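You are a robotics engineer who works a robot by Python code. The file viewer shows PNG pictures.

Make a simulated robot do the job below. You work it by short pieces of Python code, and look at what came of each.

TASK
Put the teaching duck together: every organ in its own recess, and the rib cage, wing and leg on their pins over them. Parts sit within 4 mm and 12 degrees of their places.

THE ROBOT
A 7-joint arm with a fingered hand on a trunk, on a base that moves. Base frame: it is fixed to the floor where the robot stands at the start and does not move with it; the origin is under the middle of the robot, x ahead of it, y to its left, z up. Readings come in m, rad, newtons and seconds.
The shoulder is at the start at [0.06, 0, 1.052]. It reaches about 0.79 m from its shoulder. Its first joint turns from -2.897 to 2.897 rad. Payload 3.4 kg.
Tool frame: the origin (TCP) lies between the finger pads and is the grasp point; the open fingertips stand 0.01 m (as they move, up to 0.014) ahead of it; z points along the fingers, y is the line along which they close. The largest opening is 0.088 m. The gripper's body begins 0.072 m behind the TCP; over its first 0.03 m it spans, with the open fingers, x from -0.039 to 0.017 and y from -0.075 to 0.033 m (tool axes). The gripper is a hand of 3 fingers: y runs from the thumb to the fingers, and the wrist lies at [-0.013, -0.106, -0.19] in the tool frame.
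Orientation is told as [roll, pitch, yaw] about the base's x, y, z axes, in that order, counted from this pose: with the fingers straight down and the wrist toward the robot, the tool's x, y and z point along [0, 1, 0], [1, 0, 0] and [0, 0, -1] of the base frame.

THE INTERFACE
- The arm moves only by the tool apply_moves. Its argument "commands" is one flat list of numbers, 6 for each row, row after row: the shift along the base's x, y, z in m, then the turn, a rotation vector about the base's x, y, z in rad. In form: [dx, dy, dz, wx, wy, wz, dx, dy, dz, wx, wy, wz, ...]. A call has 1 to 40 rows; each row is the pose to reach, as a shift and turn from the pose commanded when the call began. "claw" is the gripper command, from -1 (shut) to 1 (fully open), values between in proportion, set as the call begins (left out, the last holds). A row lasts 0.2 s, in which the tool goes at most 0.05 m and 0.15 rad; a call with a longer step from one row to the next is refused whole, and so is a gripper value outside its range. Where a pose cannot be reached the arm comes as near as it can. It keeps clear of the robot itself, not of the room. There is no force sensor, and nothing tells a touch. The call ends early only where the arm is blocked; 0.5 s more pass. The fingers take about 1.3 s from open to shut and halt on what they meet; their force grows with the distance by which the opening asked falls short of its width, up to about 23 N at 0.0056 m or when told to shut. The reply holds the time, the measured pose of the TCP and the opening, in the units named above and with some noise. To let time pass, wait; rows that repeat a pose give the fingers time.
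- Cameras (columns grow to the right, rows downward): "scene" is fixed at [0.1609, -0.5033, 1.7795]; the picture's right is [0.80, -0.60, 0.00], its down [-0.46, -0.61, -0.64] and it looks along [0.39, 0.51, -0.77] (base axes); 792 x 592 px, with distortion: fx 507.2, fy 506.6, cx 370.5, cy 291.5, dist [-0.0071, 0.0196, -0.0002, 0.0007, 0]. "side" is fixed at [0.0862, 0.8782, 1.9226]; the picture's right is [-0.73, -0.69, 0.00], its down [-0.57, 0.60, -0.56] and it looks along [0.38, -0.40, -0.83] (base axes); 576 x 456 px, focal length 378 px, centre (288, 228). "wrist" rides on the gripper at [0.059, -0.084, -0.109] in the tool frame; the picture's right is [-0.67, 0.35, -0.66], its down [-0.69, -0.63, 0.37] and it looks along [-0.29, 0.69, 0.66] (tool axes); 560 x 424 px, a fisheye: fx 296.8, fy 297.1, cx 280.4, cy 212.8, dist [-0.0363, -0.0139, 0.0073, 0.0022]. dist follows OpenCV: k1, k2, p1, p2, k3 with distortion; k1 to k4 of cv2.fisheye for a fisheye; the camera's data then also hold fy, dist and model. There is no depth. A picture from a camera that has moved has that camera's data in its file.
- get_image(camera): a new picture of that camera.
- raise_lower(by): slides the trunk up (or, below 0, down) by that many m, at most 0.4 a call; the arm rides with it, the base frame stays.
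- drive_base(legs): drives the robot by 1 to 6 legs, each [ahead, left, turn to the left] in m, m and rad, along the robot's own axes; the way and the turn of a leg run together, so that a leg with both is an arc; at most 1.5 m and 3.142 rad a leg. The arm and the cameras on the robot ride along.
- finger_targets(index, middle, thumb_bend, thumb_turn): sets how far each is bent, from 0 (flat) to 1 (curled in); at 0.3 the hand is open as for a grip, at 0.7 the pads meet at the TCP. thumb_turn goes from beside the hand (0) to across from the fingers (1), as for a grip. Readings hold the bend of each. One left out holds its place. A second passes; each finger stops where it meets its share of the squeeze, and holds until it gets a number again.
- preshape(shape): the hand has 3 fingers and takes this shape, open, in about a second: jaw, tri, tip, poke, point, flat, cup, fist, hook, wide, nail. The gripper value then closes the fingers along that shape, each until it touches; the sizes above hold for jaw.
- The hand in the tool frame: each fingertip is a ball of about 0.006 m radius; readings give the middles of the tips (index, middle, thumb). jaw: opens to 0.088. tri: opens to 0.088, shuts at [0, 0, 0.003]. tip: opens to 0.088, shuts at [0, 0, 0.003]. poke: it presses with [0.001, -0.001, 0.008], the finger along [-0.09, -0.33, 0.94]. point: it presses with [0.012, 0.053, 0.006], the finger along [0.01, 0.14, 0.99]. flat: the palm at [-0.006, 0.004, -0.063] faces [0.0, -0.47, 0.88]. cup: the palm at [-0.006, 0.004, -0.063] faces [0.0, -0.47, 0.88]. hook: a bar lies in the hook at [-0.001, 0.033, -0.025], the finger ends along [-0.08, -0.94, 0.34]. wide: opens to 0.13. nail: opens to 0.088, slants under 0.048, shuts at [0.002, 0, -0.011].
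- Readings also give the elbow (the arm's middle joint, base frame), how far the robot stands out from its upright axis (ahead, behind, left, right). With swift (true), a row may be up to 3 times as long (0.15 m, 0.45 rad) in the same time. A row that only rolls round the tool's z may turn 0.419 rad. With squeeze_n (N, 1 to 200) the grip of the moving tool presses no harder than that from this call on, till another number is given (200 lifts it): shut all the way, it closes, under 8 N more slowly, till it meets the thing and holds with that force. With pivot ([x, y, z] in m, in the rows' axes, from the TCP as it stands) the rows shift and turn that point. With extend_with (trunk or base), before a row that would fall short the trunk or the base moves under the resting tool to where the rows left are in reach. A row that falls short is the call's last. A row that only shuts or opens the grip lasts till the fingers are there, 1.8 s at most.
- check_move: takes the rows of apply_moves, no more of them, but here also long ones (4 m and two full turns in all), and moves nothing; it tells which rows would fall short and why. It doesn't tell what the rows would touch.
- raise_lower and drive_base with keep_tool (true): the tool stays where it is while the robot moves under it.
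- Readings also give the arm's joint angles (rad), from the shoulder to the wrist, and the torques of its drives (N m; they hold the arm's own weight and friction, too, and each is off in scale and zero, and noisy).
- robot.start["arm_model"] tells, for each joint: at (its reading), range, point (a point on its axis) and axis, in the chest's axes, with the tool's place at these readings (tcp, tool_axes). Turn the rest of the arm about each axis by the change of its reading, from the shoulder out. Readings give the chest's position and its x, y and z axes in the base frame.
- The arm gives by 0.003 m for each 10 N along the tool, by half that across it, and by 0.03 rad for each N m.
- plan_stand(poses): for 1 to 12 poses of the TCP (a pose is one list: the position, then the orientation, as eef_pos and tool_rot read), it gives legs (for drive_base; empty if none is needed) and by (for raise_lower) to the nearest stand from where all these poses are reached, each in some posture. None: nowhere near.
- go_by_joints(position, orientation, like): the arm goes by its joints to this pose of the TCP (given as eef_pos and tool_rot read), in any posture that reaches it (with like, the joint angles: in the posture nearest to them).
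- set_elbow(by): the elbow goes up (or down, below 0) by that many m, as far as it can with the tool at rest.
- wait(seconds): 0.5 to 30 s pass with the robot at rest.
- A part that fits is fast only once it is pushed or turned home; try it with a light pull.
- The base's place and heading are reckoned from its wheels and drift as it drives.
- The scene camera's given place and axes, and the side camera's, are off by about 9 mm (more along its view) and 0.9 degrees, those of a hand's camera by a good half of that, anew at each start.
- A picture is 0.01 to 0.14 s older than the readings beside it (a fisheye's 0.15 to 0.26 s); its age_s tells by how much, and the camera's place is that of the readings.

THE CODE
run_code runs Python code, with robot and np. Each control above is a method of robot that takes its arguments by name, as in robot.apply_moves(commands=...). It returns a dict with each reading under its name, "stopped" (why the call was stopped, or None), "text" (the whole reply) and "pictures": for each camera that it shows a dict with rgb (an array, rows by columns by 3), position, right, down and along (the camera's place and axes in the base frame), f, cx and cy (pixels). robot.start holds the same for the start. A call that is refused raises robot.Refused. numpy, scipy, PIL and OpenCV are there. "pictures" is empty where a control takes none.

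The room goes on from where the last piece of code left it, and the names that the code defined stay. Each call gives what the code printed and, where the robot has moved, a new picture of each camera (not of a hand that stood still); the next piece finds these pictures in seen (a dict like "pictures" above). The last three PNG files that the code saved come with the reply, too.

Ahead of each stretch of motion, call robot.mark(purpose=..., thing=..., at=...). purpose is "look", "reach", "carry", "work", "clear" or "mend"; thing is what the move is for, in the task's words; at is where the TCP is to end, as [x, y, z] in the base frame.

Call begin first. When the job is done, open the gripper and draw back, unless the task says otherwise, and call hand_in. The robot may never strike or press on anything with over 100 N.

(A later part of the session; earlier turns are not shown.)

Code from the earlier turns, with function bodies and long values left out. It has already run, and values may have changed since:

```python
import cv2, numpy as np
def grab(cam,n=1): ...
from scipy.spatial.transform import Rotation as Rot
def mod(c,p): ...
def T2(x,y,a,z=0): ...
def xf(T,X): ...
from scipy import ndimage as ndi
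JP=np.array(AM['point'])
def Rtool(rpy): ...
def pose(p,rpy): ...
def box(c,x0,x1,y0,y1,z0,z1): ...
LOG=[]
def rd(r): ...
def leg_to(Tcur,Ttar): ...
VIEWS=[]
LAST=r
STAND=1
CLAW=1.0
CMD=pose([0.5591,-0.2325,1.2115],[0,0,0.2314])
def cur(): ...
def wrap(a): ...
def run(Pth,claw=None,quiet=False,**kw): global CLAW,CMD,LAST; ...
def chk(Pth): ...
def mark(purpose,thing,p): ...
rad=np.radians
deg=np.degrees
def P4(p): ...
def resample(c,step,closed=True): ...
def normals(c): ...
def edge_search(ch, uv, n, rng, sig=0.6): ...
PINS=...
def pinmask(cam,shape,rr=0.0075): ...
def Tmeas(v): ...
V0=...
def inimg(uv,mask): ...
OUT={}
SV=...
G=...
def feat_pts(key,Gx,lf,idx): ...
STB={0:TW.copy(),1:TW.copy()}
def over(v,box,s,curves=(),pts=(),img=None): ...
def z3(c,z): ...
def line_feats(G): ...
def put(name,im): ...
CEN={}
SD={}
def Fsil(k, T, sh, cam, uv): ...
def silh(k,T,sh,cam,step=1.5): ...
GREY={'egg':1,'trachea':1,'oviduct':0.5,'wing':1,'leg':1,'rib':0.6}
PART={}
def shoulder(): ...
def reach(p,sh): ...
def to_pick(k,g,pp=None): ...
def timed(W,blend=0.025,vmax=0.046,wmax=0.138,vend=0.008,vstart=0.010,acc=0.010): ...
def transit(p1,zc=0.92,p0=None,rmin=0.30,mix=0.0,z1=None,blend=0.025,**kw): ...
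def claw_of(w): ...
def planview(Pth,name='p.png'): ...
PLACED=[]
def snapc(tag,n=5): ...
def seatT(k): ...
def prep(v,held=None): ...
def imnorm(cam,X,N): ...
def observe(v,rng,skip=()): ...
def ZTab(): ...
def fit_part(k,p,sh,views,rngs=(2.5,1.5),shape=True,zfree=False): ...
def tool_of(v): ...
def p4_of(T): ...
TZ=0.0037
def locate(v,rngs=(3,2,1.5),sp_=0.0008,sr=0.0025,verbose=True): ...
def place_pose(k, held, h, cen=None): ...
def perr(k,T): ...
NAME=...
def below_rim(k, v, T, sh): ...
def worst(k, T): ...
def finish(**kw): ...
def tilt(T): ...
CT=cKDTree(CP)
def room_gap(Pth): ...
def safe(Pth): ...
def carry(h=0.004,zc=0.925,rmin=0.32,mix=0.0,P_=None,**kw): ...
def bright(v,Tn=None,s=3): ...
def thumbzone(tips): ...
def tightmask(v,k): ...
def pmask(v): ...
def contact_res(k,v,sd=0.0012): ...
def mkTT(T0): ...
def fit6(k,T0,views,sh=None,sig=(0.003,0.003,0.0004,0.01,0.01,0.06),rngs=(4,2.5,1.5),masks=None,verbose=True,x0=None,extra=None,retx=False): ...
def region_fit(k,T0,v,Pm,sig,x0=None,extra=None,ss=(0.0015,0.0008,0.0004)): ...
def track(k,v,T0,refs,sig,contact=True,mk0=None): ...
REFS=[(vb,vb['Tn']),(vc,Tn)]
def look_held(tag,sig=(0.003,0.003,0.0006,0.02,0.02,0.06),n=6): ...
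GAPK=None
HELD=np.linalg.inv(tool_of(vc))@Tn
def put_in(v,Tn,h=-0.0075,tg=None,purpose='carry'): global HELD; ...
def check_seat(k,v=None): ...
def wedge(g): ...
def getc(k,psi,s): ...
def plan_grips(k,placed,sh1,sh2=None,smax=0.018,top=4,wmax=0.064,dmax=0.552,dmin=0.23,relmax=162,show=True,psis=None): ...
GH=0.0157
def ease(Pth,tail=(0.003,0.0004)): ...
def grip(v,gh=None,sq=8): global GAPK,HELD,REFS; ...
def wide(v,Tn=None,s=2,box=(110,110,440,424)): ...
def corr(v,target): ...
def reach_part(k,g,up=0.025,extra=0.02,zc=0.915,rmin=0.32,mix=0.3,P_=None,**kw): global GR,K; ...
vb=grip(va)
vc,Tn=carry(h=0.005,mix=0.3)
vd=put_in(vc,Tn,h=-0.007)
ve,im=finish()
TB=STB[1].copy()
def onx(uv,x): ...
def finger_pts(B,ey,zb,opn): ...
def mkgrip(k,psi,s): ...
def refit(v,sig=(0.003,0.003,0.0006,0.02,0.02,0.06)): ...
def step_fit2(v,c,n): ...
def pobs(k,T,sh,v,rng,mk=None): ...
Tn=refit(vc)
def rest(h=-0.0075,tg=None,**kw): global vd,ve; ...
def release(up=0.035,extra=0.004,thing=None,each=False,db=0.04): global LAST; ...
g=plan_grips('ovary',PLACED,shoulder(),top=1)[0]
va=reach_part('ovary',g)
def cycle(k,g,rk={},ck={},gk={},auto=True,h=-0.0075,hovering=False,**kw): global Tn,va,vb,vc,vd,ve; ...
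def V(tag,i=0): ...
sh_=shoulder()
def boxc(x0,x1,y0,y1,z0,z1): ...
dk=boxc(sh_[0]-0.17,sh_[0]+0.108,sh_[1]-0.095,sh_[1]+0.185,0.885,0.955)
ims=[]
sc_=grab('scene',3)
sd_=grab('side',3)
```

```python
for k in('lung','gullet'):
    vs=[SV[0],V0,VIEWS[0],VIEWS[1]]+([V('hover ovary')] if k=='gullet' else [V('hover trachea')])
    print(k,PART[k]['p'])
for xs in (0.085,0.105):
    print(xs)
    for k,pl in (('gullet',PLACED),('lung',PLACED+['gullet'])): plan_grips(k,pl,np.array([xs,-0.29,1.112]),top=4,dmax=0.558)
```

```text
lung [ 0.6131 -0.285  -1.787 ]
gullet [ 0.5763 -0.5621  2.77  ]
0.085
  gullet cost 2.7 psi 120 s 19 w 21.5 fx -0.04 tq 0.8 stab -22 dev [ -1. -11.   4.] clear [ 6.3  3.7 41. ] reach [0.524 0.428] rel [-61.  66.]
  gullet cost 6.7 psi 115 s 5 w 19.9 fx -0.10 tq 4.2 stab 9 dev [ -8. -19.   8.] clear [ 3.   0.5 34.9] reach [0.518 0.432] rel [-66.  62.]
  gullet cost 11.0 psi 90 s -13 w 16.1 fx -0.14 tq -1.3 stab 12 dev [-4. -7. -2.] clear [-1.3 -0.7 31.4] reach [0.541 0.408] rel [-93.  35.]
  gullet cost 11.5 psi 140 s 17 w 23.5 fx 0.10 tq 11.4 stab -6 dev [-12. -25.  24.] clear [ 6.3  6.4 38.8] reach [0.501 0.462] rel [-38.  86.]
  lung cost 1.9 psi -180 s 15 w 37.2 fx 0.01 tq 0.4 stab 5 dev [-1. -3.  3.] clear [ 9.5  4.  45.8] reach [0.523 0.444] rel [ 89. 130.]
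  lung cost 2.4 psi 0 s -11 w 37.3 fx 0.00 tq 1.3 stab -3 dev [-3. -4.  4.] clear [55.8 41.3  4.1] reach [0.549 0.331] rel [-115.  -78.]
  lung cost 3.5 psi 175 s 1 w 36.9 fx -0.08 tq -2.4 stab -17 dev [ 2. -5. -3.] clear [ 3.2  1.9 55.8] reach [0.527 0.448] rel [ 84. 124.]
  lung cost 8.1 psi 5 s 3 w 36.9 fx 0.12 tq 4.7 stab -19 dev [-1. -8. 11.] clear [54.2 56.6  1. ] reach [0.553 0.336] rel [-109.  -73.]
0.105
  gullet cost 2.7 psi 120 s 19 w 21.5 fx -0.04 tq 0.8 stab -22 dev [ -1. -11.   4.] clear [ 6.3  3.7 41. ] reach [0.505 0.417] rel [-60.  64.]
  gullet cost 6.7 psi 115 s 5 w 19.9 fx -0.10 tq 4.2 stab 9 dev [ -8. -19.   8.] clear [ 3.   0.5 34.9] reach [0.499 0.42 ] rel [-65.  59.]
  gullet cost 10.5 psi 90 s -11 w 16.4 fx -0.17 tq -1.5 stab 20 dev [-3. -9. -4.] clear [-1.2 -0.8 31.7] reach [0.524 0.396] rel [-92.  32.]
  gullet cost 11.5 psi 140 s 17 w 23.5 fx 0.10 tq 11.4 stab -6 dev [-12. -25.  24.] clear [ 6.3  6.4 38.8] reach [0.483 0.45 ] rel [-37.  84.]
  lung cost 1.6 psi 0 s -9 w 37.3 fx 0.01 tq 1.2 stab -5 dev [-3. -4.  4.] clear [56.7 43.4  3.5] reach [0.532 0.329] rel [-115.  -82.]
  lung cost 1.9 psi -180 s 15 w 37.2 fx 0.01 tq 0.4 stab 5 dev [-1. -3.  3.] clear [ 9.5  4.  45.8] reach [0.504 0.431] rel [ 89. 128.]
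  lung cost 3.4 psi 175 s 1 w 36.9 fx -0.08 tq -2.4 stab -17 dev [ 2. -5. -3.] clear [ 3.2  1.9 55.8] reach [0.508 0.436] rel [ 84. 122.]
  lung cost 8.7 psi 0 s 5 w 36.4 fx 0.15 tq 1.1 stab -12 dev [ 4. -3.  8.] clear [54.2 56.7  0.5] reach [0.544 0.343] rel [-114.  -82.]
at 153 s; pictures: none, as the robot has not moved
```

```python
def obst_dist(X,placed):
    d=np.full(X.shape[:-1],1.); z=X[...,2]
    for j in placed:
        if j not in SD or np.linalg.norm(X[...,:2].reshape(-1,2).mean(0)-CEN[j])>0.16: continue
        s=SD[j](X[...,:2]-CEN[j])+0.0013+0.008; zz=z-0.009
        d=np.minimum(d,np.hypot(np.maximum(s,0),np.maximum(zz,0))-0.008)
    for j,p in PINS.items():
        rr=np.linalg.norm(X[...,:2]-p,axis=-1)
        d=np.minimum(d,np.hypot(np.maximum(rr-0.0056,0),np.maximum(z-0.018,0))); d=np.minimum(d,np.hypot(np.maximum(rr-0.004,0),np.maximum(z-0.038,0)))
    return d
def table(k,psis,ss,placed,sh):
    for psi in psis:
        for s in ss:
            g=mkgrip(k,psi,s); X,rr=finger_pts(g['B']+CEN[k],g['ey'],0.009,0.0); pk=to_pick(k,g); pk[2]=0.82
            print(k,psi,s,'w %.1f fx %.2f tq %.1f'%(g['w']*1e3,wedge(g)[0],wedge(g)[1]*1e3),'clear',((obst_dist(X,placed)-rr).min(1)*1000).round(1),'dy %.1f'%((g['y'][0]-g['y'][1])*1e3),'reach %.3f'%reach(pk,sh)[0])
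S2=np.array([0.07,-0.29,1.112])
table('gullet',(108,113,118),(5,9,13),PLACED,S2); table('lung',(175,179),(3,7,11),PLACED,S2)
```

```text
gullet 108 5 w 19.5 fx -0.17 tq 0.4 clear [ 2.9  0.7 33.8] dy 2.2 reach 0.542
gullet 108 9 w 20.2 fx -0.16 tq -1.3 clear [ 3.6  1.3 35.5] dy 1.5 reach 0.546
gullet 108 13 w 20.8 fx -0.18 tq -3.4 clear [ 4.5  1.9 37.4] dy 0.7 reach 0.550
gullet 113 5 w 19.7 fx -0.12 tq 3.1 clear [ 3.3  1.1 33.5] dy 3.1 reach 0.535
gullet 113 9 w 20.2 fx -0.12 tq 1.2 clear [ 4.2  1.7 35.2] dy 2.3 reach 0.538
gullet 113 13 w 20.8 fx -0.15 tq -0.5 clear [ 5.1  2.4 37. ] dy 1.6 reach 0.542
gullet 118 5 w 20.2 fx -0.07 tq 5.8 clear [ 3.9  1.6 33.2] dy 4.0 reach 0.527
gullet 118 9 w 20.5 fx -0.09 tq 3.8 clear [ 4.8  2.2 34.9] dy 3.2 reach 0.531
gullet 118 13 w 20.9 fx -0.10 tq 2.0 clear [ 5.7  2.9 36.7] dy 2.4 reach 0.535
lung 175 3 w 37.0 fx -0.06 tq -2.2 clear [ 4.8  2.9 54.5] dy 0.3 reach 0.540
lung 175 7 w 37.2 fx -0.04 tq -2.1 clear [ 6.   3.  51.1] dy -0.0 reach 0.536
lung 175 11 w 37.3 fx -0.01 tq -2.4 clear [ 7.4  3.4 46.9] dy -0.3 reach 0.532
lung 179 3 w 37.0 fx -0.07 tq 0.8 clear [ 5.3  2.9 54.1] dy 1.1 reach 0.547
lung 179 7 w 37.2 fx -0.04 tq 0.9 clear [ 6.6  3.2 52.9] dy 0.8 reach 0.543
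lung 179 11 w 37.3 fx 0.01 tq 1.0 clear [ 8.2  3.8 48.8] dy 0.7 reach 0.540
at 153 s; pictures: none, as the robot has not moved
```

```python
def chest_of(r):
    ax=np.array(r['chest axes']); return T2(*r['chest position'][:2],np.arctan2(ax[0,1],ax[0,0]),r['chest position'][2])
def chest_mean(st):
    Ts=[chest_of(d) for d in LOG if d.get('stand')==st and 'chest axes' in d]
    return T2(*np.mean([t[:2,3] for t in Ts],0),np.mean([np.arctan2(t[1,0],t[0,0]) for t in Ts]),np.mean([t[2,3] for t in Ts]))
def base_now():
    T=np.linalg.inv(TB)@chest_mean(STAND); T[2,3]=0; return T
def base_for(xs,ys,hd=0.0): return T2(xs-JP[1][0]*np.cos(hd),ys-JP[1][0]*np.sin(hd),hd)
def before_drive(p,Tb_new):
    # pose now that the drive turns into p
    return p4_of(base_now()@np.linalg.inv(Tb_new)@P4(p))
def drive(Tbs):
    global CMD,LAST,STAND,TB
    Tb0=base_now(); legs=[]; Tc=Tb0
    for Tn_ in Tbs: legs.append(leg_to(Tc,Tn_)); Tc=Tn_
    C0=chest_mean(STAND); e0=np.array(LAST['eef_pos'])-CMD[:3,3]
    r=robot.drive_base(legs=legs); C1=chest_of(r); C1[2,3]=C0[2,3]
    Cn=C1@np.linalg.inv(C0)@CMD; print('legs',np.round(legs,3).tolist(),'stop',r['stopped'],'t',r['time'],'ride-along vs reading mm',((np.array(r['eef_pos'])-Cn[:3,3])*1000).round(1),r['stands out'])
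    Cn[:2,3]=0.5*Cn[:2,3]+0.5*(np.array(r['eef_pos'])-0.3*e0)[:2]
    CMD=Cn; LAST=r; STAND+=1; STB[STAND]=TB.copy(); d=rd(r); d.update(cmd=CMD.copy(),claw=CLAW,stand=STAND); LOG.append(d)
    if r['stopped']: print(r['text'])
    print('shoulder',shoulder()); return r
K='gullet'; GR=g=mkgrip('gullet',118,11); pk=to_pick(K,g); pk[2]=0.915
Tb2=base_for(0.075,-0.29); pre=before_drive(pk,Tb2); print(pk,pre,base_now()[:2,3])
P_=transit(pre,zc=0.915,mix=0.5); safe(P_)
mark('reach','gullet',pk); run(P_,claw=claw_of(g['w']+0.022))
drive([Tb2])
v=snapc('R2'); prep(v)
x,e,n=fit_part(K,PART[K]['p'],PART[K]['sh'],[v],(10,5,2.5,1.5)); print('shift mm',((x[:2]-PART[K]['p'][:2])*1000).round(1),'deg %.2f'%deg(x[2]-PART[K]['p'][2]),e,n)
```

```text
[ 0.5882 -0.5696  0.915   4.8295] [ 0.3928 -0.5276  0.915  -1.4507] [-0.1821 -0.2497]
t 156.5 rows 14 stop None err mm [-0.1 -0.  -0.5] rot [-0.004  0.001 -0.001] w 0.0419 q [-0.154, 1.204, -0.969, 1.133, 0.379, 0.798, 1.011] chest z 1.1113
legs [[0.196, -0.041, -0.003]] stop None t 158.3 ride-along vs reading mm [ 1.8 -0.5 -0.7] [0.639, 0.273, 0.269, 0.337]
shoulder [ 0.0765 -0.2915  1.1113]
shift mm [ 3.3 -5.1] deg 0.43 0.3331945910015537 254
at 158 s; pictures: scene, wrist, side
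```

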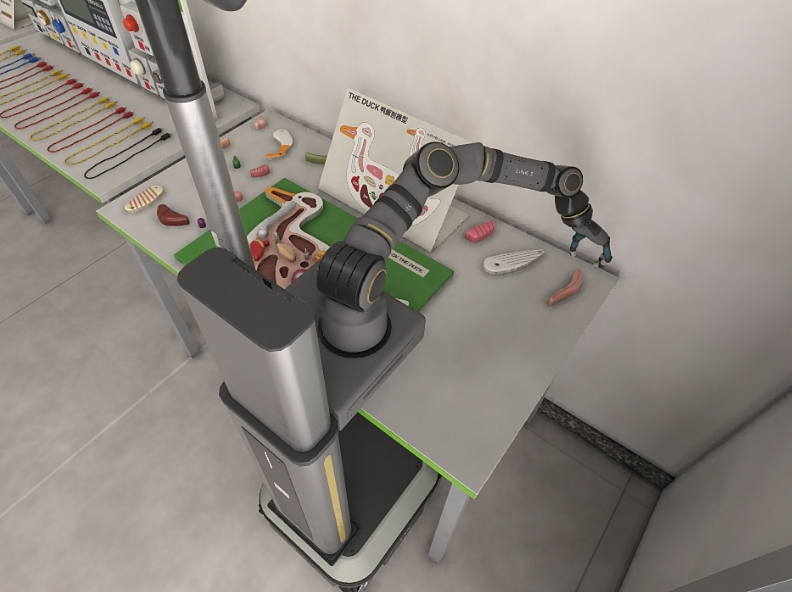

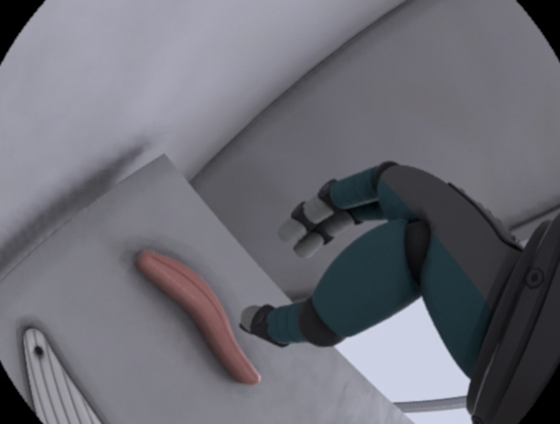

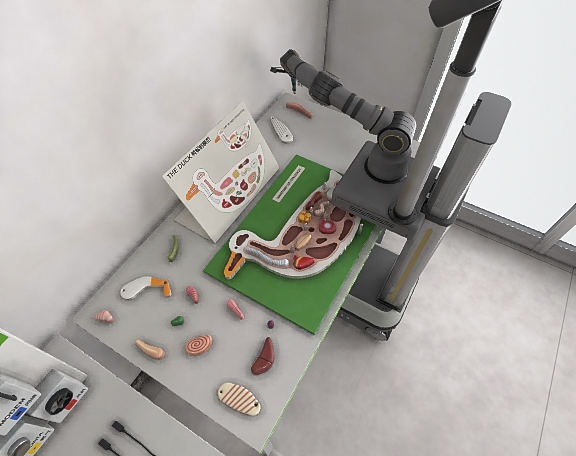

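```python
def shiftTB(dx,dy,da=0.0,about=(0,0)):
    global TB
    TB=TB@T2(about[0]+dx,about[1]+dy,da)@T2(-about[0],-about[1],0); STB[STAND]=TB.copy()
shiftTB(0.0033,-0.0031); PART['gullet']['p']=PART['gullet']['p']+[0,-0.002,rad(0.4)]
def down_to(p1,**kw): 
    p0=cur(); p1=np.array(p1); p1[3]=p0[3]+wrap(p1[3]-p0[3]); m=p1.copy(); m[2]=p1[2]+0.5*(p0[2]-p1[2]); return timed([p0,m,p1],blend=0.008,**kw)
pk=to_pick(K,g); pk[2]=ZTab()+GH+TZ+0.025
va=reach_part(K,g,P_=down_to(pk),extra=0.022)
vb=grip(va,sq=12); assert vb['e']<0.45
def register(v,held=None,wide=True):
    # camera pose from the duck's edges with a loose prior, then the stand from it
    global TB
    best=None; c0=v['cam'].copy()
    for dx,dy in ([(0,0)]+[(a,b) for a in(-0.005,0,0.005) for b in(-0.005,0,0.005) if a or b] if wide else [(0,0)]):
        v['cam']=mod(c0,[dx,dy,0,0,0,0]); prep(v,None if held is None else (K,tool_of(v)@held)); locate(v,(6,4,2.5,1.5),sp_=0.004,sr=0.004,verbose=False)
        O=observe(v,1.5,v['skip']); lf=line_feats(G); n=sum(int((np.abs(((v['cam'].proj(feat_pts(o[0],G,lf,o[1]))-o[2])*o[3]).sum(1))<0.4).sum()) for o in O)
        if best is None or n>best[0]: best=(n,v['cam'].copy())
    v['cam']=best[1]; prep(v,None if held is None else (K,tool_of(v)@held)); locate(v,(2,1.5),sp_=0.004,sr=0.004)
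    a=p4_of(tool_of(v)); b=0.5*(p4_of(np.linalg.inv(TB)@Tmeas(v))+cur()); d=b-a; d[3]=wrap(d[3]); print('inliers',best[0],'stand off mm',(d[:3]*1000).round(1),'mrad %.1f'%(d[3]*1000)); return a,d
pl=place_pose(K,HELD,0.028); P_=ease(transit(pl,zc=0.93,mix=0.0,rmin=0.3)); print(len(P_),room_gap(P_)); 
c=OUT[K]-CEN[K]; print('part to card',min(CT.query(xf(P4(p)@HELD,z3(c,0.013)))[0].min() for p in P_)); planview(P_); print(chk(P_)[:300])
```

```text
gap to card 0.183, wall 0.023
t 159.7 rows 6 stop None err mm [ 0.8  0.5 -0.9] rot [-0.006  0.002  0.003] w 0.0419 q [-0.11, 1.353, -0.918, 1.072, 0.398, 0.71, 1.07] chest z 1.111
locate n 0 med 0.000 vs readings mm [0. 0. 0.] mrad [ 0.  0. -0.] sd mm [0.88 0.86 0.84]
seen gullet shift mm [-0.8  0.9] deg 0.1 err 0.31 n 271 [ 1.5 16.8  5.7  8.7]
t 162.4 rows 1 stop None err mm [ 1.   0.3 -1.2] rot [-0.006  0.002  0.005] w 0.0183 q [-0.094, 1.414, -0.906, 1.038, 0.403, 0.684, 1.1] chest z 1.111
[[0.0049, 0.0155, 0.0035], [-0.0099, 0.0132, 0.0026], [-0.0001, -0.014, 0.0022]]
locate n 0 med 0.000 vs readings mm [0. 0. 0.] mrad [-0.  0. -0.] sd mm [0.88 0.86 0.84]
fit6 gullet d mm [ 0.11 -0.78  0.32] deg [ 0.45  0.26 -0.48] err 0.29 n 296 sd [0.08 0.11 0.14 0.19 0.16 0.11]
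tips gap, height [-1.4 -0.6 -3.4] [14.3 15.2 15.3] share 0.84
34 (np.float64(-0.0430159544922623), np.float64(-0.02834562544516337))
part to card 0.0024591633741806143
would fall short: row 27, 28, 29, 30, 31, 32, 33, 34 (row 27: the arm is stretched; short by 0.017 m and 3.159 rad; another posture of the arm reaches the last pose; with extend_with the robot looks for a place from which the rows are in reach)
fingertips at the last pose, as now bent (base frame):
at 162 s; pictures: scene, wrist, side, p.png
```

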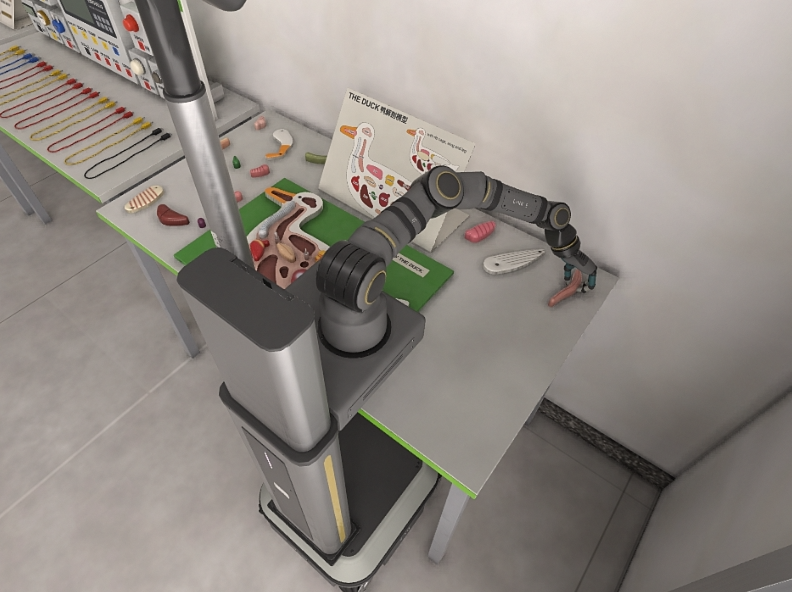

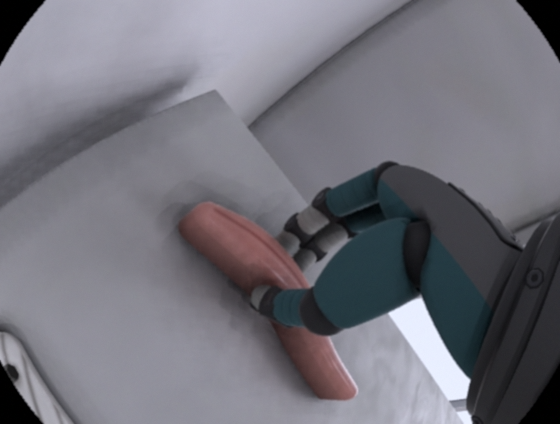

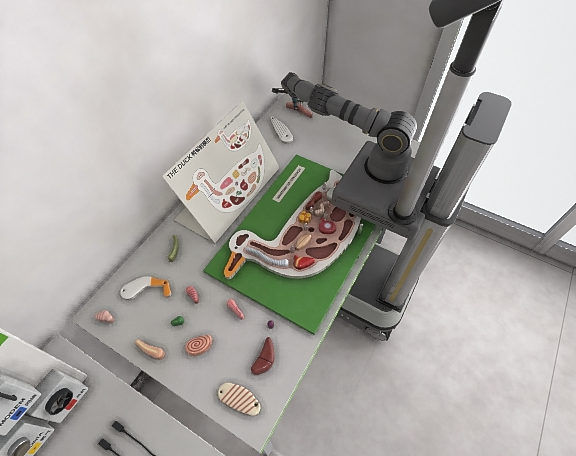

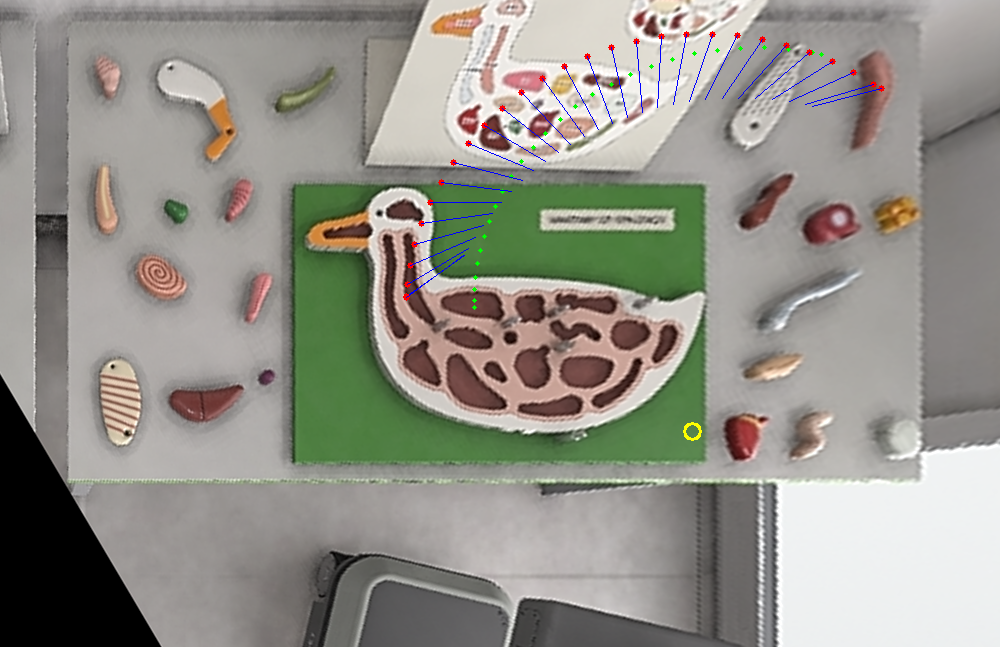

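```python
from scipy.interpolate import PchipInterpolator,CubicSpline
def rows_of(Pth,C0=None):
    out=[];Ts=[]; y0=cur()[3]; Pth=np.array(Pth,float); y=np.unwrap(np.r_[y0,Pth[:,3]])[1:]
    for p,a in zip(Pth,y):
        T=TB@pose(p[:3],[0,0,p[3]]); Ts.append(T); out+=list(T[:3,3]-CMD[:3,3])+[0,0,a-y0]
    return [float(v) for v in out],Ts
def via(ways,p1,zc=0.925,z1=None,p0=None,blend=0.025,**kw):
    # ways: (x,y,yaw deg) between here and p1, at carrying height
    p0=cur() if p0 is None else np.array(p0); W=np.array([[p0[0],p0[1],p0[3]]]+[[w[0],w[1],rad(w[2])] for w in ways]+[[p1[0],p1[1],p1[3]]]); W[:,2]=np.unwrap(W[:,2])
    s=np.r_[0,np.cumsum(np.maximum(np.linalg.norm(np.diff(W[:,:2],axis=0),axis=1),np.abs(np.diff(W[:,2]))/3))]; u=np.linspace(0,1,80); Q=CubicSpline(s,W,bc_type='natural')(u*s[-1])
    za=max(zc,p0[2]); zb=max(zc if z1 is None else z1,p1[2]); A_=np.c_[Q[:,:2],za+(zb-za)*u*u*(3-2*u),Q[:,2]]
    a=A_[0].copy(); a[2]=p0[2]; b=A_[-1].copy(); b[2]=p1[2]; return timed(np.vstack([a,A_,b]),blend=blend,**kw)
def part_gap(Pth,c=None):
    c=OUT[K]-CEN[K] if c is None else c; X=np.vstack([xf(P4(p)@HELD,z3(c,z)) for p in Pth for z in(0,0.02)]); return round(float(CT.query(X)[0].min()),3),round(float(0.70-X[:,0].max()),3)
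P_=ease(via([(0.51,-0.43,-42),(0.445,-0.25,10),(0.39,-0.05,66)],pl,zc=0.925)); print(len(P_),room_gap(P_),part_gap(P_),'min wrist dist',min(reach(p,shoulder())[0] for p in P_)); print(chk(P_)[:300])
if chk(P_).startswith('every') and min(part_gap(P_))>0.025 and room_gap(P_)[0]>0.025:
    mark('carry','gullet',pl); r=run(P_); print(r['fingertips'])
    v=snapc('high gullet'); a,d=register(v,HELD)
```

```text
34 (np.float64(0.04481799178463145), np.float64(0.02483852252864352)) (0.065, 0.059) min wrist dist 0.2695774749313036
every row is in reach
fingertips at the last pose, as now bent (base frame): [[0.564, 0.457, 0.875], [0.577, 0.465, 0.875], [0.588, 0.438, 0.876]]
t 170.3 rows 34 stop None err mm [ 0.9 -1.1 -0.8] rot [ 0.002  0.002 -0.001] w 0.0173 q [-0.01, 1.433, 1.342, 1.688, -1.101, 0.749, -0.592] chest z 1.1106
[[0.0042, 0.0152, 0.0033], [-0.009, 0.0128, 0.0031], [0.0003, -0.0155, 0.0022]]
locate n 553 med 0.082 vs readings mm [ 0.2 -1.1 -0.3] mrad [ 1.8 -0.6  2.9] sd mm [0.07 0.09 0.06]
inliers 541 stand off mm [-0.9  1.1  0.5] mrad -2.8
at 170 s; pictures: scene, wrist, side
```

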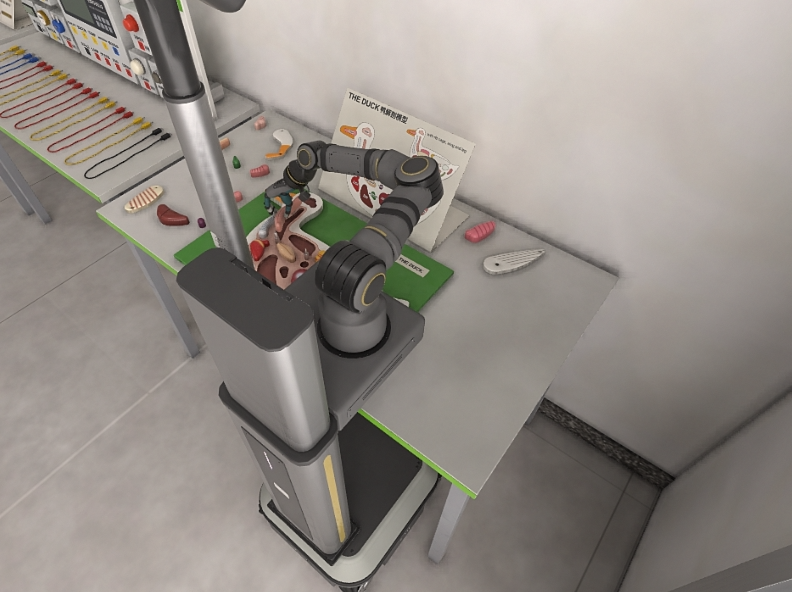

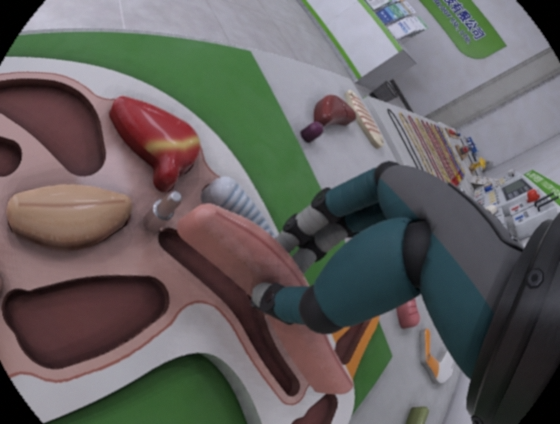

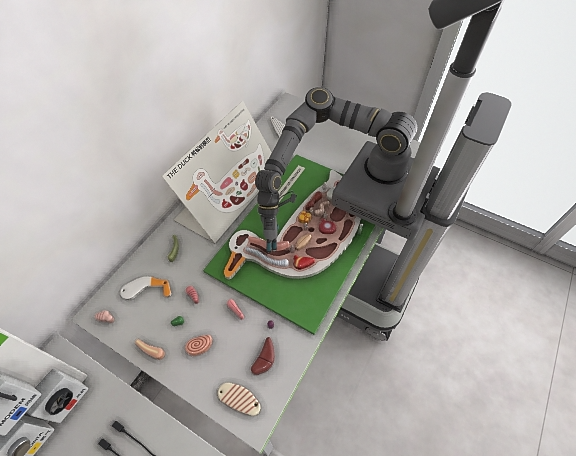

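```python
print(LAST['elbow']); shiftTB(d[0]*0.6,d[1]*0.6)
v['gap']=GAPK; vc=v; vc['tag']='over gullet high'; Tn=refit(vc,(0.003,0.003,0.0008,0.05,0.05,0.06)); print('rigid',*perr(K,tool_of(vc)@HELD))
put('a.png',np.hstack([wide(vc),wide(vb)]))
```

```text
[0.7237, 0.078, 1.1366]
fit6 gullet d mm [-0.02  0.67 -0.68] deg [-1.67  3.76  3.48] err 0.20 n 293 sd [0.07 0.15 0.19 0.3  0.21 0.12]
part off mm [ 0.5  -0.73 26.75] deg [-1.93  3.44  3.65] worst 4.6 share 0.90 (array([-1.1, -1.3, -1.9]), array([14. , 15.1, 15.1]))
 region part off mm [ 0.07 -0.83 26.54] deg [-1.47  4.68  4.94]
rigid part off mm [ 1.54 -0.91 27.39] deg [-0.28 -0.31  0.16]
at 170 s; pictures: a.png
```

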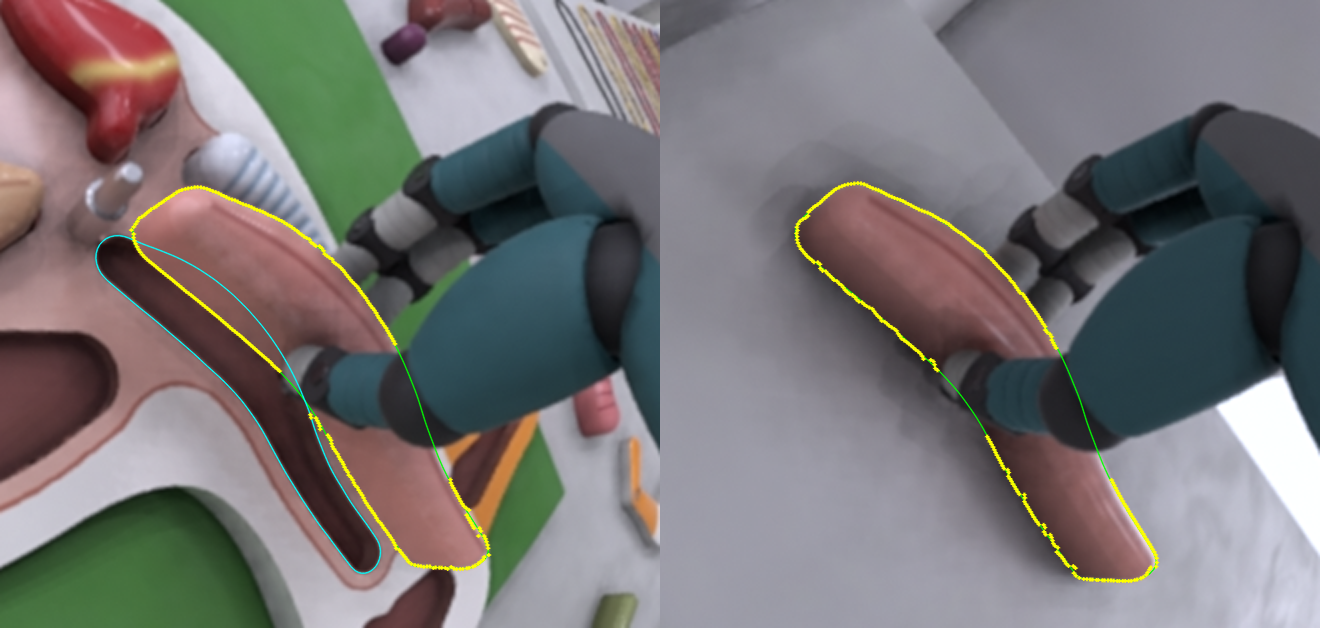

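```python
def curT(): return np.linalg.inv(TB)@CMD
def run6(Ts,claw=None,quiet=False,**kw):
    global CMD,LAST,CLAW
    rows=[]
    for T in Ts:
        Tb=TB@T; rows+=list(Tb[:3,3]-CMD[:3,3])+list(Rot.from_matrix(Tb[:3,:3]@CMD[:3,:3].T).as_rotvec())
    rows=[float(x) for x in rows]; t=robot.check_move(commands=rows)['text']; assert t.startswith('every'),t
    if claw is not None: kw['claw']=float(claw); CLAW=claw
    r=robot.apply_moves(commands=rows,**kw); CMD=TB@Ts[-1]; LAST=r; d=rd(r); d.update(cmd=CMD.copy(),claw=CLAW,stand=STAND); LOG.append(d)
    e=np.array(r['eef_pos'])-CMD[:3,3]; er=Rot.from_matrix(Rtool(r['tool_rot'])@CMD[:3,:3].T).as_rotvec()
    if not quiet: print('t',r['time'],'rows',len(Ts),'stop',r['stopped'],'err mm',np.round(e*1000,1),'rot',np.round(er,3),'w',r['width'],'chest z',r['chest position'][2])
    return r
def mixT(A,B,u,z):
    T=np.eye(4); T[:3,:3]=Rot.from_rotvec(u*Rot.from_matrix(B[:3,:3]@A[:3,:3].T).as_rotvec()).as_matrix()@A[:3,:3]; T[:3,3]=A[:3,3]+u*(B[:3,3]-A[:3,3]); T[2,3]=z; return T
def target6(v,Tn,Tgoal,level=1.0,gain=0.65):
    # commanded tool pose that takes the held part from Tn to Tgoal
    rv=Rot.from_matrix(Tgoal[:3,:3]@Tn[:3,:3].T).as_rotvec()*[level,level,1]; Rd=Rot.from_rotvec(rv).as_matrix(); C0=curT(); tcp=tool_of(v)[:3,3]
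    new=Tgoal[:3,3]+Rd@(tcp-Tn[:3,3]); e=tcp-C0[:3,3]; e[2]=0
    T=np.eye(4); T[:3,:3]=Rd@C0[:3,:3]; T[:3,3]=C0[:3,3]+new-tcp+(1-gain)*e; return T
def lower6(B,first=0.5,step=0.007):
    A=curT(); L=A[2,3]-B[2,3]; n=max(2,int(np.ceil(abs(L)/step))); u=np.arange(1,n+1)/n; dz=list(L*(1-(1-u)**1.5)); us=list(np.minimum(1,u/first))
    dz=dz[:-1]+[L-np.sign(L)*0.0004,L]; us=us+[1]
    return [mixT(A,B,a,A[2,3]-z) for a,z in zip(us,dz)]
def insert6(B):
    A=curT(); L=A[2,3]-B[2,3]; dz=[0.001]
    while dz[-1]<L-0.0045: dz.append(dz[-1]+0.0035)
    dz+=[L-0.0008,L]; return [mixT(A,B,1,A[2,3]-z) for z in dz]
def goal(k,h): return T2(*CEN[k],0,G['ZD']+h)
HELD=np.linalg.inv(tool_of(vc))@Tn; REFS.append((vc,Tn))
B=target6(vc,Tn,goal(K,0.004)); mark('carry','gullet',B[:3,3]); r=run6(lower6(B)); print(r['fingertips'])
vc,Tn=look_held('over gullet',sig=(0.002,0.002,0.0006,0.02,0.02,0.03))
put('a.png',wide(vc))
```

```text
t 171.4 rows 5 stop None err mm [ 0.6 -0.5  0.3] rot [0.007 0.001 0.   ] w 0.0173 chest z 1.1106
[[0.0042, 0.0152, 0.0033], [-0.009, 0.0128, 0.0031], [0.0003, -0.0155, 0.0022]]
fit6 gullet d mm [0.2  0.03 0.06] deg [-0.01  0.16 -0.02] err 0.21 n 298 sd [0.08 0.16 0.18 0.3  0.22 0.13]
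locate n 382 med 0.086 vs readings mm [-0.2 -1.1  1.4] mrad [ 0.2 -1.9  0.6] sd mm [0.05 0.07 0.06]
in hand moved mm [-0.2 -0.  -0.1] deg [-0.1  0.2  0. ] err 0.21 share 0.90 tips [-1.1 -1.3 -2. ] [13.9 15.  15. ]
part off mm [ 0.61 -0.65  6.24] deg [ 0.03 -0.   -0.14] worst 1.0
 region: part off mm [ 0.33 -0.05  5.43] deg [0.33 0.85 0.25]
at 171 s; pictures: scene, wrist, side, a.png
```

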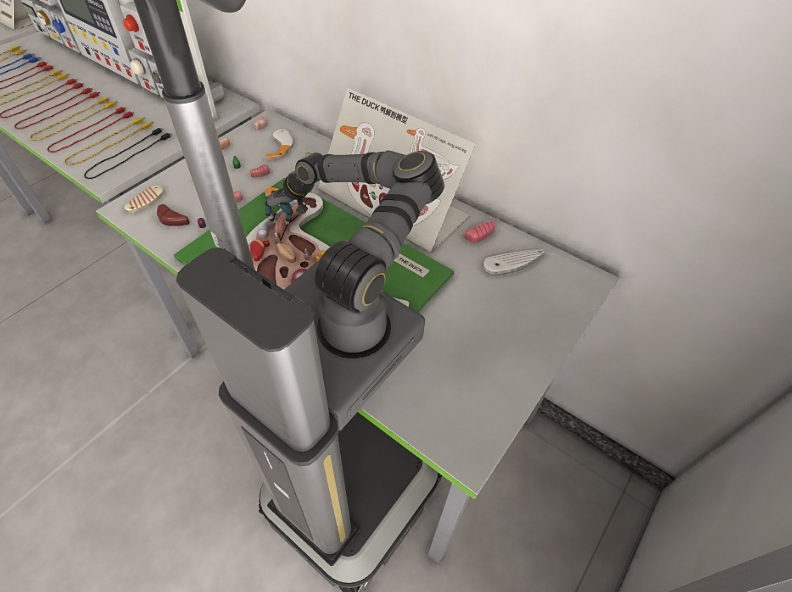

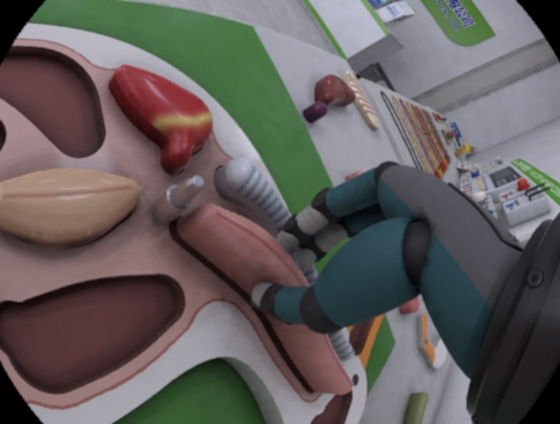

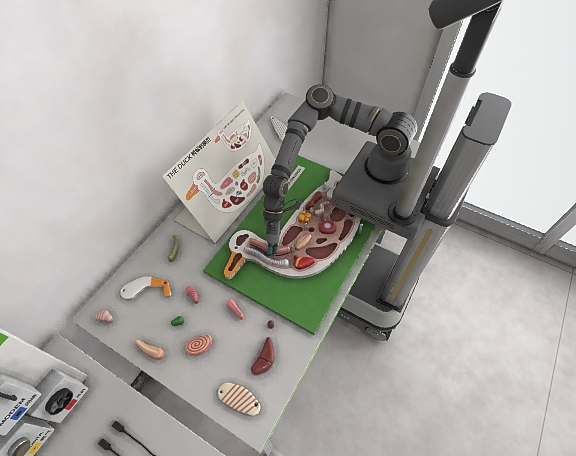

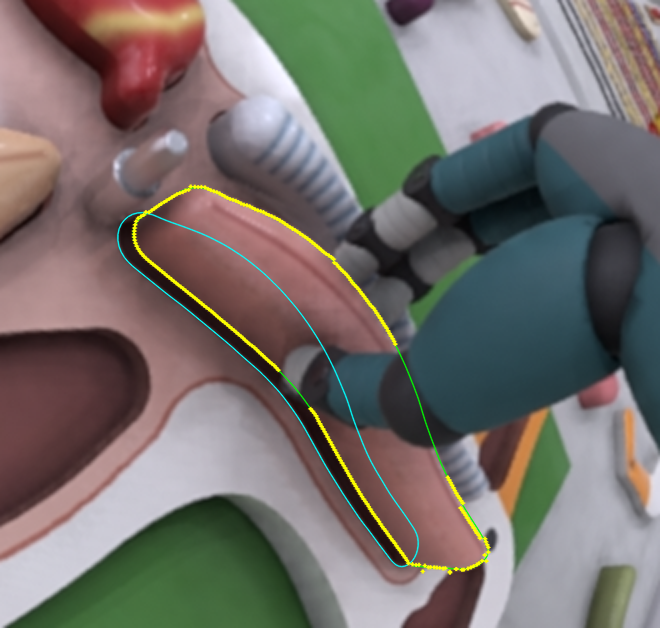

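```python
def lagz(v): return float(np.clip(v['pr'][2]*0.0008,0,0.003))*0.8
def put_in(v,Tn,h=-0.0075,level=0.0,purpose='carry'):
    global HELD
    HELD=np.linalg.inv(tool_of(v))@Tn
    B=target6(v,Tn,goal(K,h+lagz(v)),level); mark(purpose,NAME[K],B[:3,3]); r=run6(insert6(B))
    u=snapc('in '+K); prep(u,(K,tool_of(u)@HELD)); locate(u); T=tool_of(u)@HELD; print('if rigid:',*perr(K,T))
    u['tm']=tightmask(u,K); mk=pmask(u)|below_rim(K,u,T,PART[K]['sh'])|pinmask(u['cam'],(424,560))
    Tn2,e,Ob=fit6(K,T,[u],sig=(0.001,0.001,0.003,0.03,0.03,0.02),masks=[mk],rngs=(4,2,1.5),verbose=False); print('seen:',*perr(K,Tn2),'err %.2f'%e); u['Tn']=Tn2; u['Ob']=Ob; u['Tr']=T; u['e']=e
    c,n,gn=silh(K,T,PART[K]['sh'],u['cam']); u['share']=0 if not Ob else (np.abs(Fsil(K,T,PART[K]['sh'],u['cam'],Ob[0][1][0])/Ob[0][1][1])<1.5).sum()/inimg(c,mk).sum(); print('share on the rigid outline %.2f'%u['share'])
    return u
def release(up=0.035,extra=0.004,thing=None,each=False,db=(0.04,0.04,0.05)):
    global LAST
    tp=np.array(LAST['fingertips']); A=curT(); p0=cur(); B=P4(p0)
    Ts=[mixT(A,B,u,A[2,3]+z) for u,z in ((0,0),(0,0.004),(0,0.014),(0.6,0.027),(1,up-0.001),(1,up))]; mark('clear',thing or NAME[K],Ts[-1][:3,3])
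    if each:
        b=LAST['bend']; LAST=robot.finger_targets(index=float(b[0]-db[0]),middle=float(b[1]-db[1]),thumb_bend=float(b[2]-db[2])); print('opened',(np.array(LAST['fingertips'])-tp)[:,1].round(4))
        return run6(Ts[1:])
    w=max(2*np.abs(tp[:,1]).max()-0.012+extra,GR['w']+abs(GR['y'][0]-GR['y'][1])+0.002)
    return run6(Ts,claw=claw_of(w))
def rest(h=-0.0075,level=0.0,view=None,**kw):
    global vd,ve
    view=view or (lambda v,T=None:bright(v,T,s=1.65)); ims=[]
    try:
        vd=put_in(vc,vc['Tn'],h,level); ims.append(view(vd,vd['Tr']))
        assert vd['Tn'][2,3]-G['ZD']<-0.004 and vd['Tr'][2,3]-G['ZD']<-0.0048 and tilt(vd['Tn'])<4.5 and vd['share']>0.5,'insert'
        ve,im=finish(**kw); ims.append(cv2.resize(im,(ims[0].shape[0],)*2,interpolation=cv2.INTER_AREA))
    except AssertionError as ex: print('STOPPED at check:',ex)
    finally:
        if ims: put('a.png',np.hstack(ims))
rest(h=-0.007,view=lambda v,T=None:wide(v,T,1.5),each=True,db=(0.03,0.025,0.06))
```

```text
t 172.6 rows 5 stop None err mm [-1.1 -0.2  5.5] rot [ 0.018  0.003 -0.003] w 0.0172 chest z 1.1108
locate n 361 med 0.082 vs readings mm [ 0.9 -0.8 -0.1] mrad [-1.5 -0.6  1.5] sd mm [0.05 0.07 0.06]
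if rigid: part off mm [ 0.12  0.11 -2.17] deg [ 0.62 -0.02 -0.16]
seen: part off mm [ 0.47 -0.11 -1.92] deg [ 2.72 -0.15 -0.65] err 0.35
share on the rigid outline 0.73
STOPPED at check: insert
at 173 s; pictures: scene, wrist, side, a.png
```

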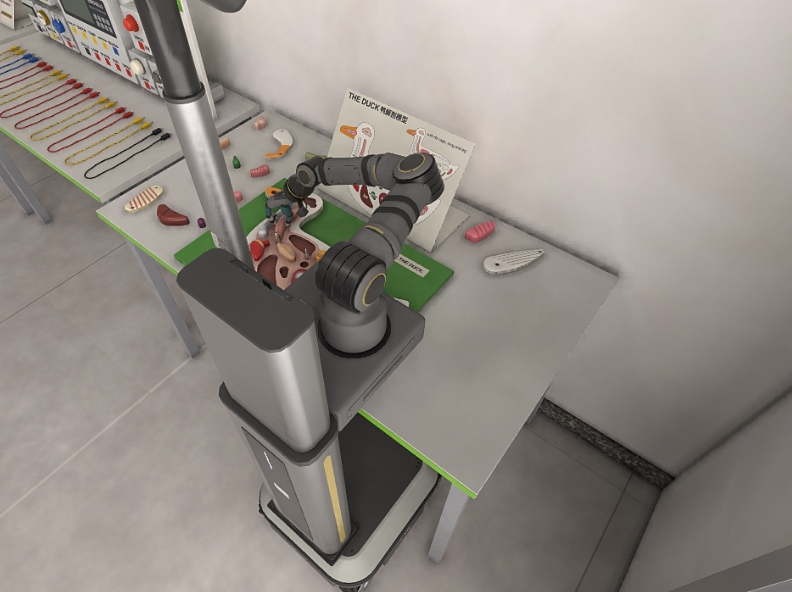

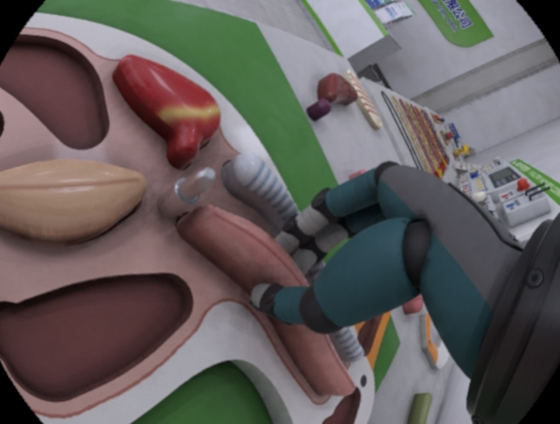

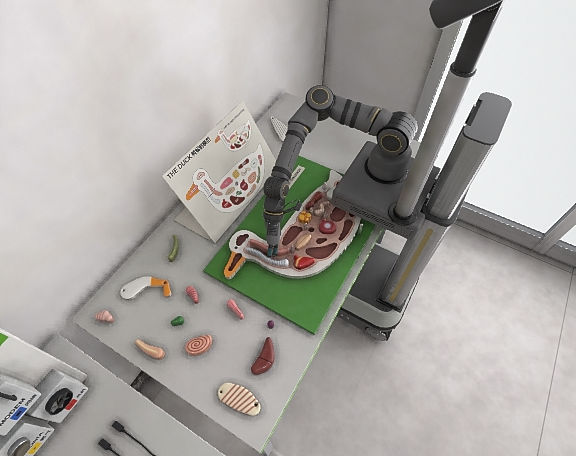

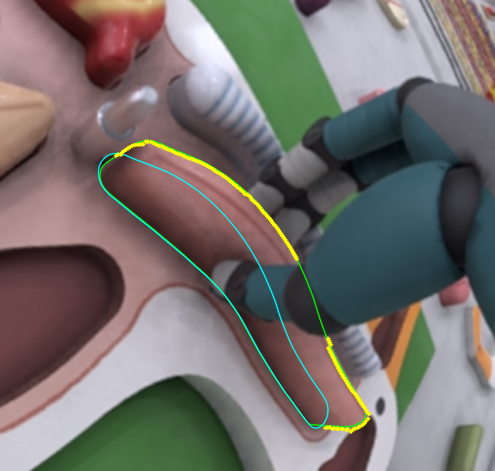

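```python
print(LAST['fingertips'],LAST['joint torques'],vc['read']['joint torques'])
P=xf(tool_of(vd),vd['tips']); print('tips',P,'height',P[:,2]-G['ZD'],'to windpipe wall',SD['trachea'](P[:,:2]-CEN['trachea'])+0.00145,'to gullet wall',SD['gullet'](P[:,:2]-CEN['gullet'])+0.00145)
cv_=lambda u:[(silh('trachea',seatT('trachea'),PART['trachea']['sh'],u['cam'])[0],(255,255,0),True)]
bx=(165,145,375,410); br=lambda u:np.clip(u['img']*1.5,0,255).astype(np.uint8)
put('a.png',np.hstack([over(vc,bx,3.2,cv_(vc),img=br(vc)),over(vd,bx,3.2,cv_(vd),img=br(vd))]))
```

```text
[[0.0046, 0.014, 0.0032], [-0.0087, 0.0124, 0.002], [0.001, -0.0147, 0.0033]] [0.45, -6.55, 2.21, -0.08, -0.28, 0.99, 0.02] [-0.01, -8.85, 8.27, -1.18, 0.14, -0.77, 0.01]
tips [[0.2642 0.1517 0.8447]
 [0.2769 0.1558 0.8469]
 [0.2796 0.1272 0.8444]] height [0.0119 0.0141 0.0116] to windpipe wall [0.0165 0.0128 0.0412] to gullet wall [0.0037 0.0041 0.0033]
at 173 s; pictures: a.png
```

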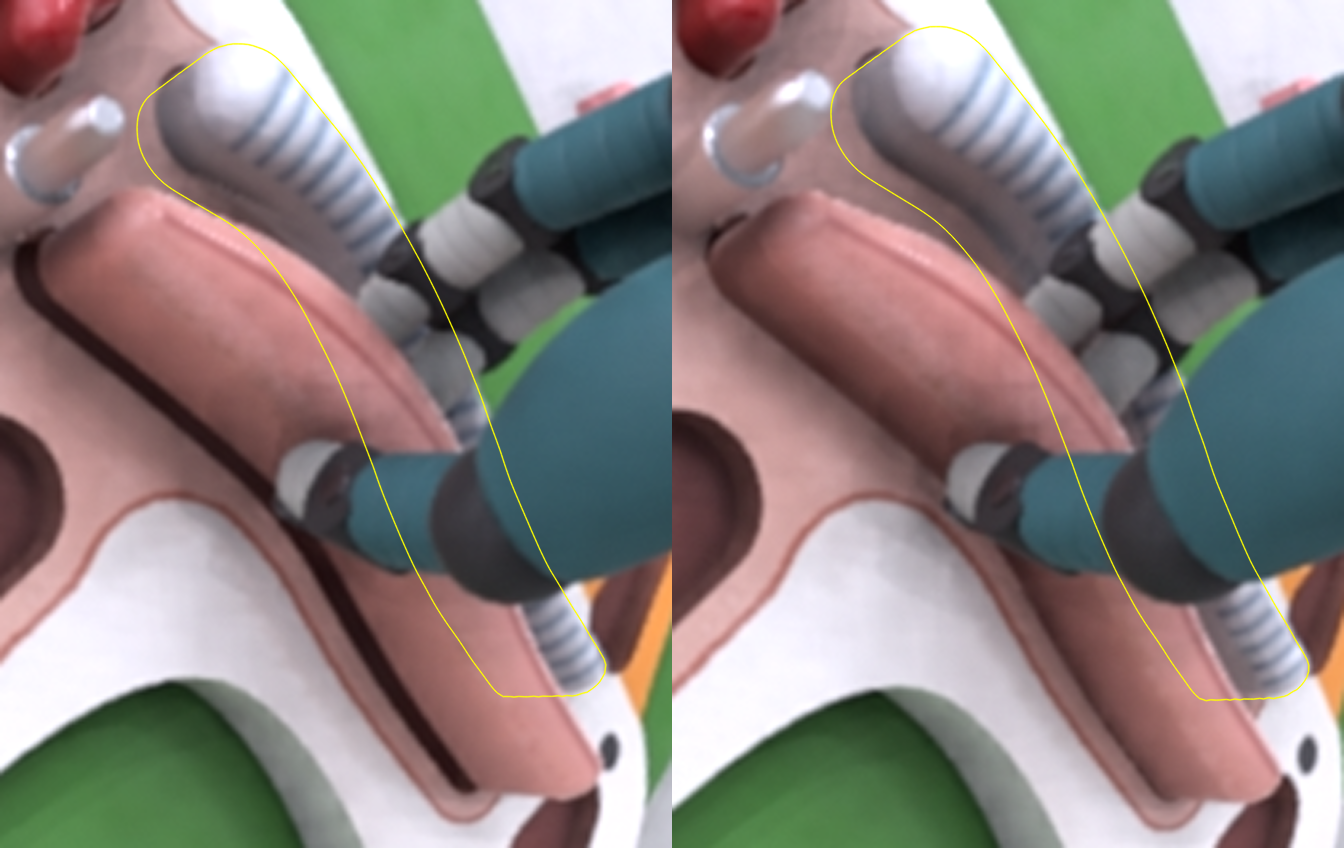

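```python
def rim_profile(k,u,rng=3):
    c=OUT[k]; X=z3(c,G['ZD']); N=z3(normals(c),0); uv,n,sc=imnorm(u['cam'],X,N); near=((u['cam'].C[:2]-c)*N[:,:2]).sum(1)>-0.01
    ok=near&inimg(uv,pmask(u)); t,g_=edge_search(u['L'],uv[ok],n[ok],rng); return c[ok],t/sc[ok]*1000,g_,uv[ok],n[ok]
for u in (vc,vd):
    c,t,g_,uv,n=rim_profile(K,u); print(u['tag']); print(np.c_[c*1000,t,g_][::5].round(1).T)
def strip(u,k,px=0.00012,w=0.007):
    c=resample(OUT[k],px*2); N=normals(ndi.gaussian_filter1d(c,8,axis=0,mode='wrap')); a=np.arange(-w,w,px)
    P=c[None]+a[:,None,None]*N[None]; uv=u['cam'].proj(np.concatenate([P,np.full(P.shape[:2]+(1,),G['ZD'])],-1)).astype(np.float32)
    im=cv2.remap(np.clip((u['img']/255)**0.8*330,0,255).astype(np.uint8),uv[...,0],uv[...,1],cv2.INTER_CUBIC); im[len(a)//2,::6]=(0,255,255)
    for i in range(0,len(c),90): cv2.putText(im,'%d,%d'%tuple((c[i]*1000).round()),(i,len(a)-4),0,0.35,(0,0,255),1)
    return im
put('a.png',np.vstack([strip(vc,K),strip(vd,K)]))
```

```text
over gullet
[[227.8 232.4 239.6 245.9 252.3 258.8 265.3 272.  278.7 285.7 293.  300.4 307.9 315.4 322.9 330.3 337.8 345.2 352.6 359.9]
 [111.4 105.9 106.9 110.8 114.8 118.6 122.2 125.6 128.9 131.5 133.2 134.1 134.4 134.7 135.3 136.  136.8 137.9 138.9 140.4]
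 [ -0.1   0.1  -0.    0.    0.1   0.1   0.2   0.1   0.    0.1   0.2   0.2   0.1   0.1   0.2   0.1   0.1   0.2   0.3   0.2]
 [  2.9   6.6   6.    5.3   5.1   4.6   4.3   4.4   4.1   5.8   6.7   7.    6.6   6.8   6.4   6.7   8.1   8.3   9.1  10.1]]
in gullet
[[227.8 232.4 239.6 245.9 252.3 258.8 265.3 272.  294.5 301.9 309.4 316.9 324.4 331.8 339.2 346.7 354.1 361.2]
 [111.4 105.9 106.9 110.8 114.8 118.6 122.2 125.6 133.5 134.2 134.4 134.8 135.4 136.1 137.1 138.1 139.1 141.1]
 [ -0.1   0.4   0.1   0.    0.2   0.2   0.1  -0.    0.4   0.1   0.3   0.3   0.4   0.6   0.5   0.5   0.5   0.5]
 [  4.5   4.9   5.3   4.2   3.5   3.7   3.2   3.2   3.4   3.5   4.    3.9   4.4   4.3   5.4   6.    6.4   7.1]]
at 173 s; pictures: a.png
```

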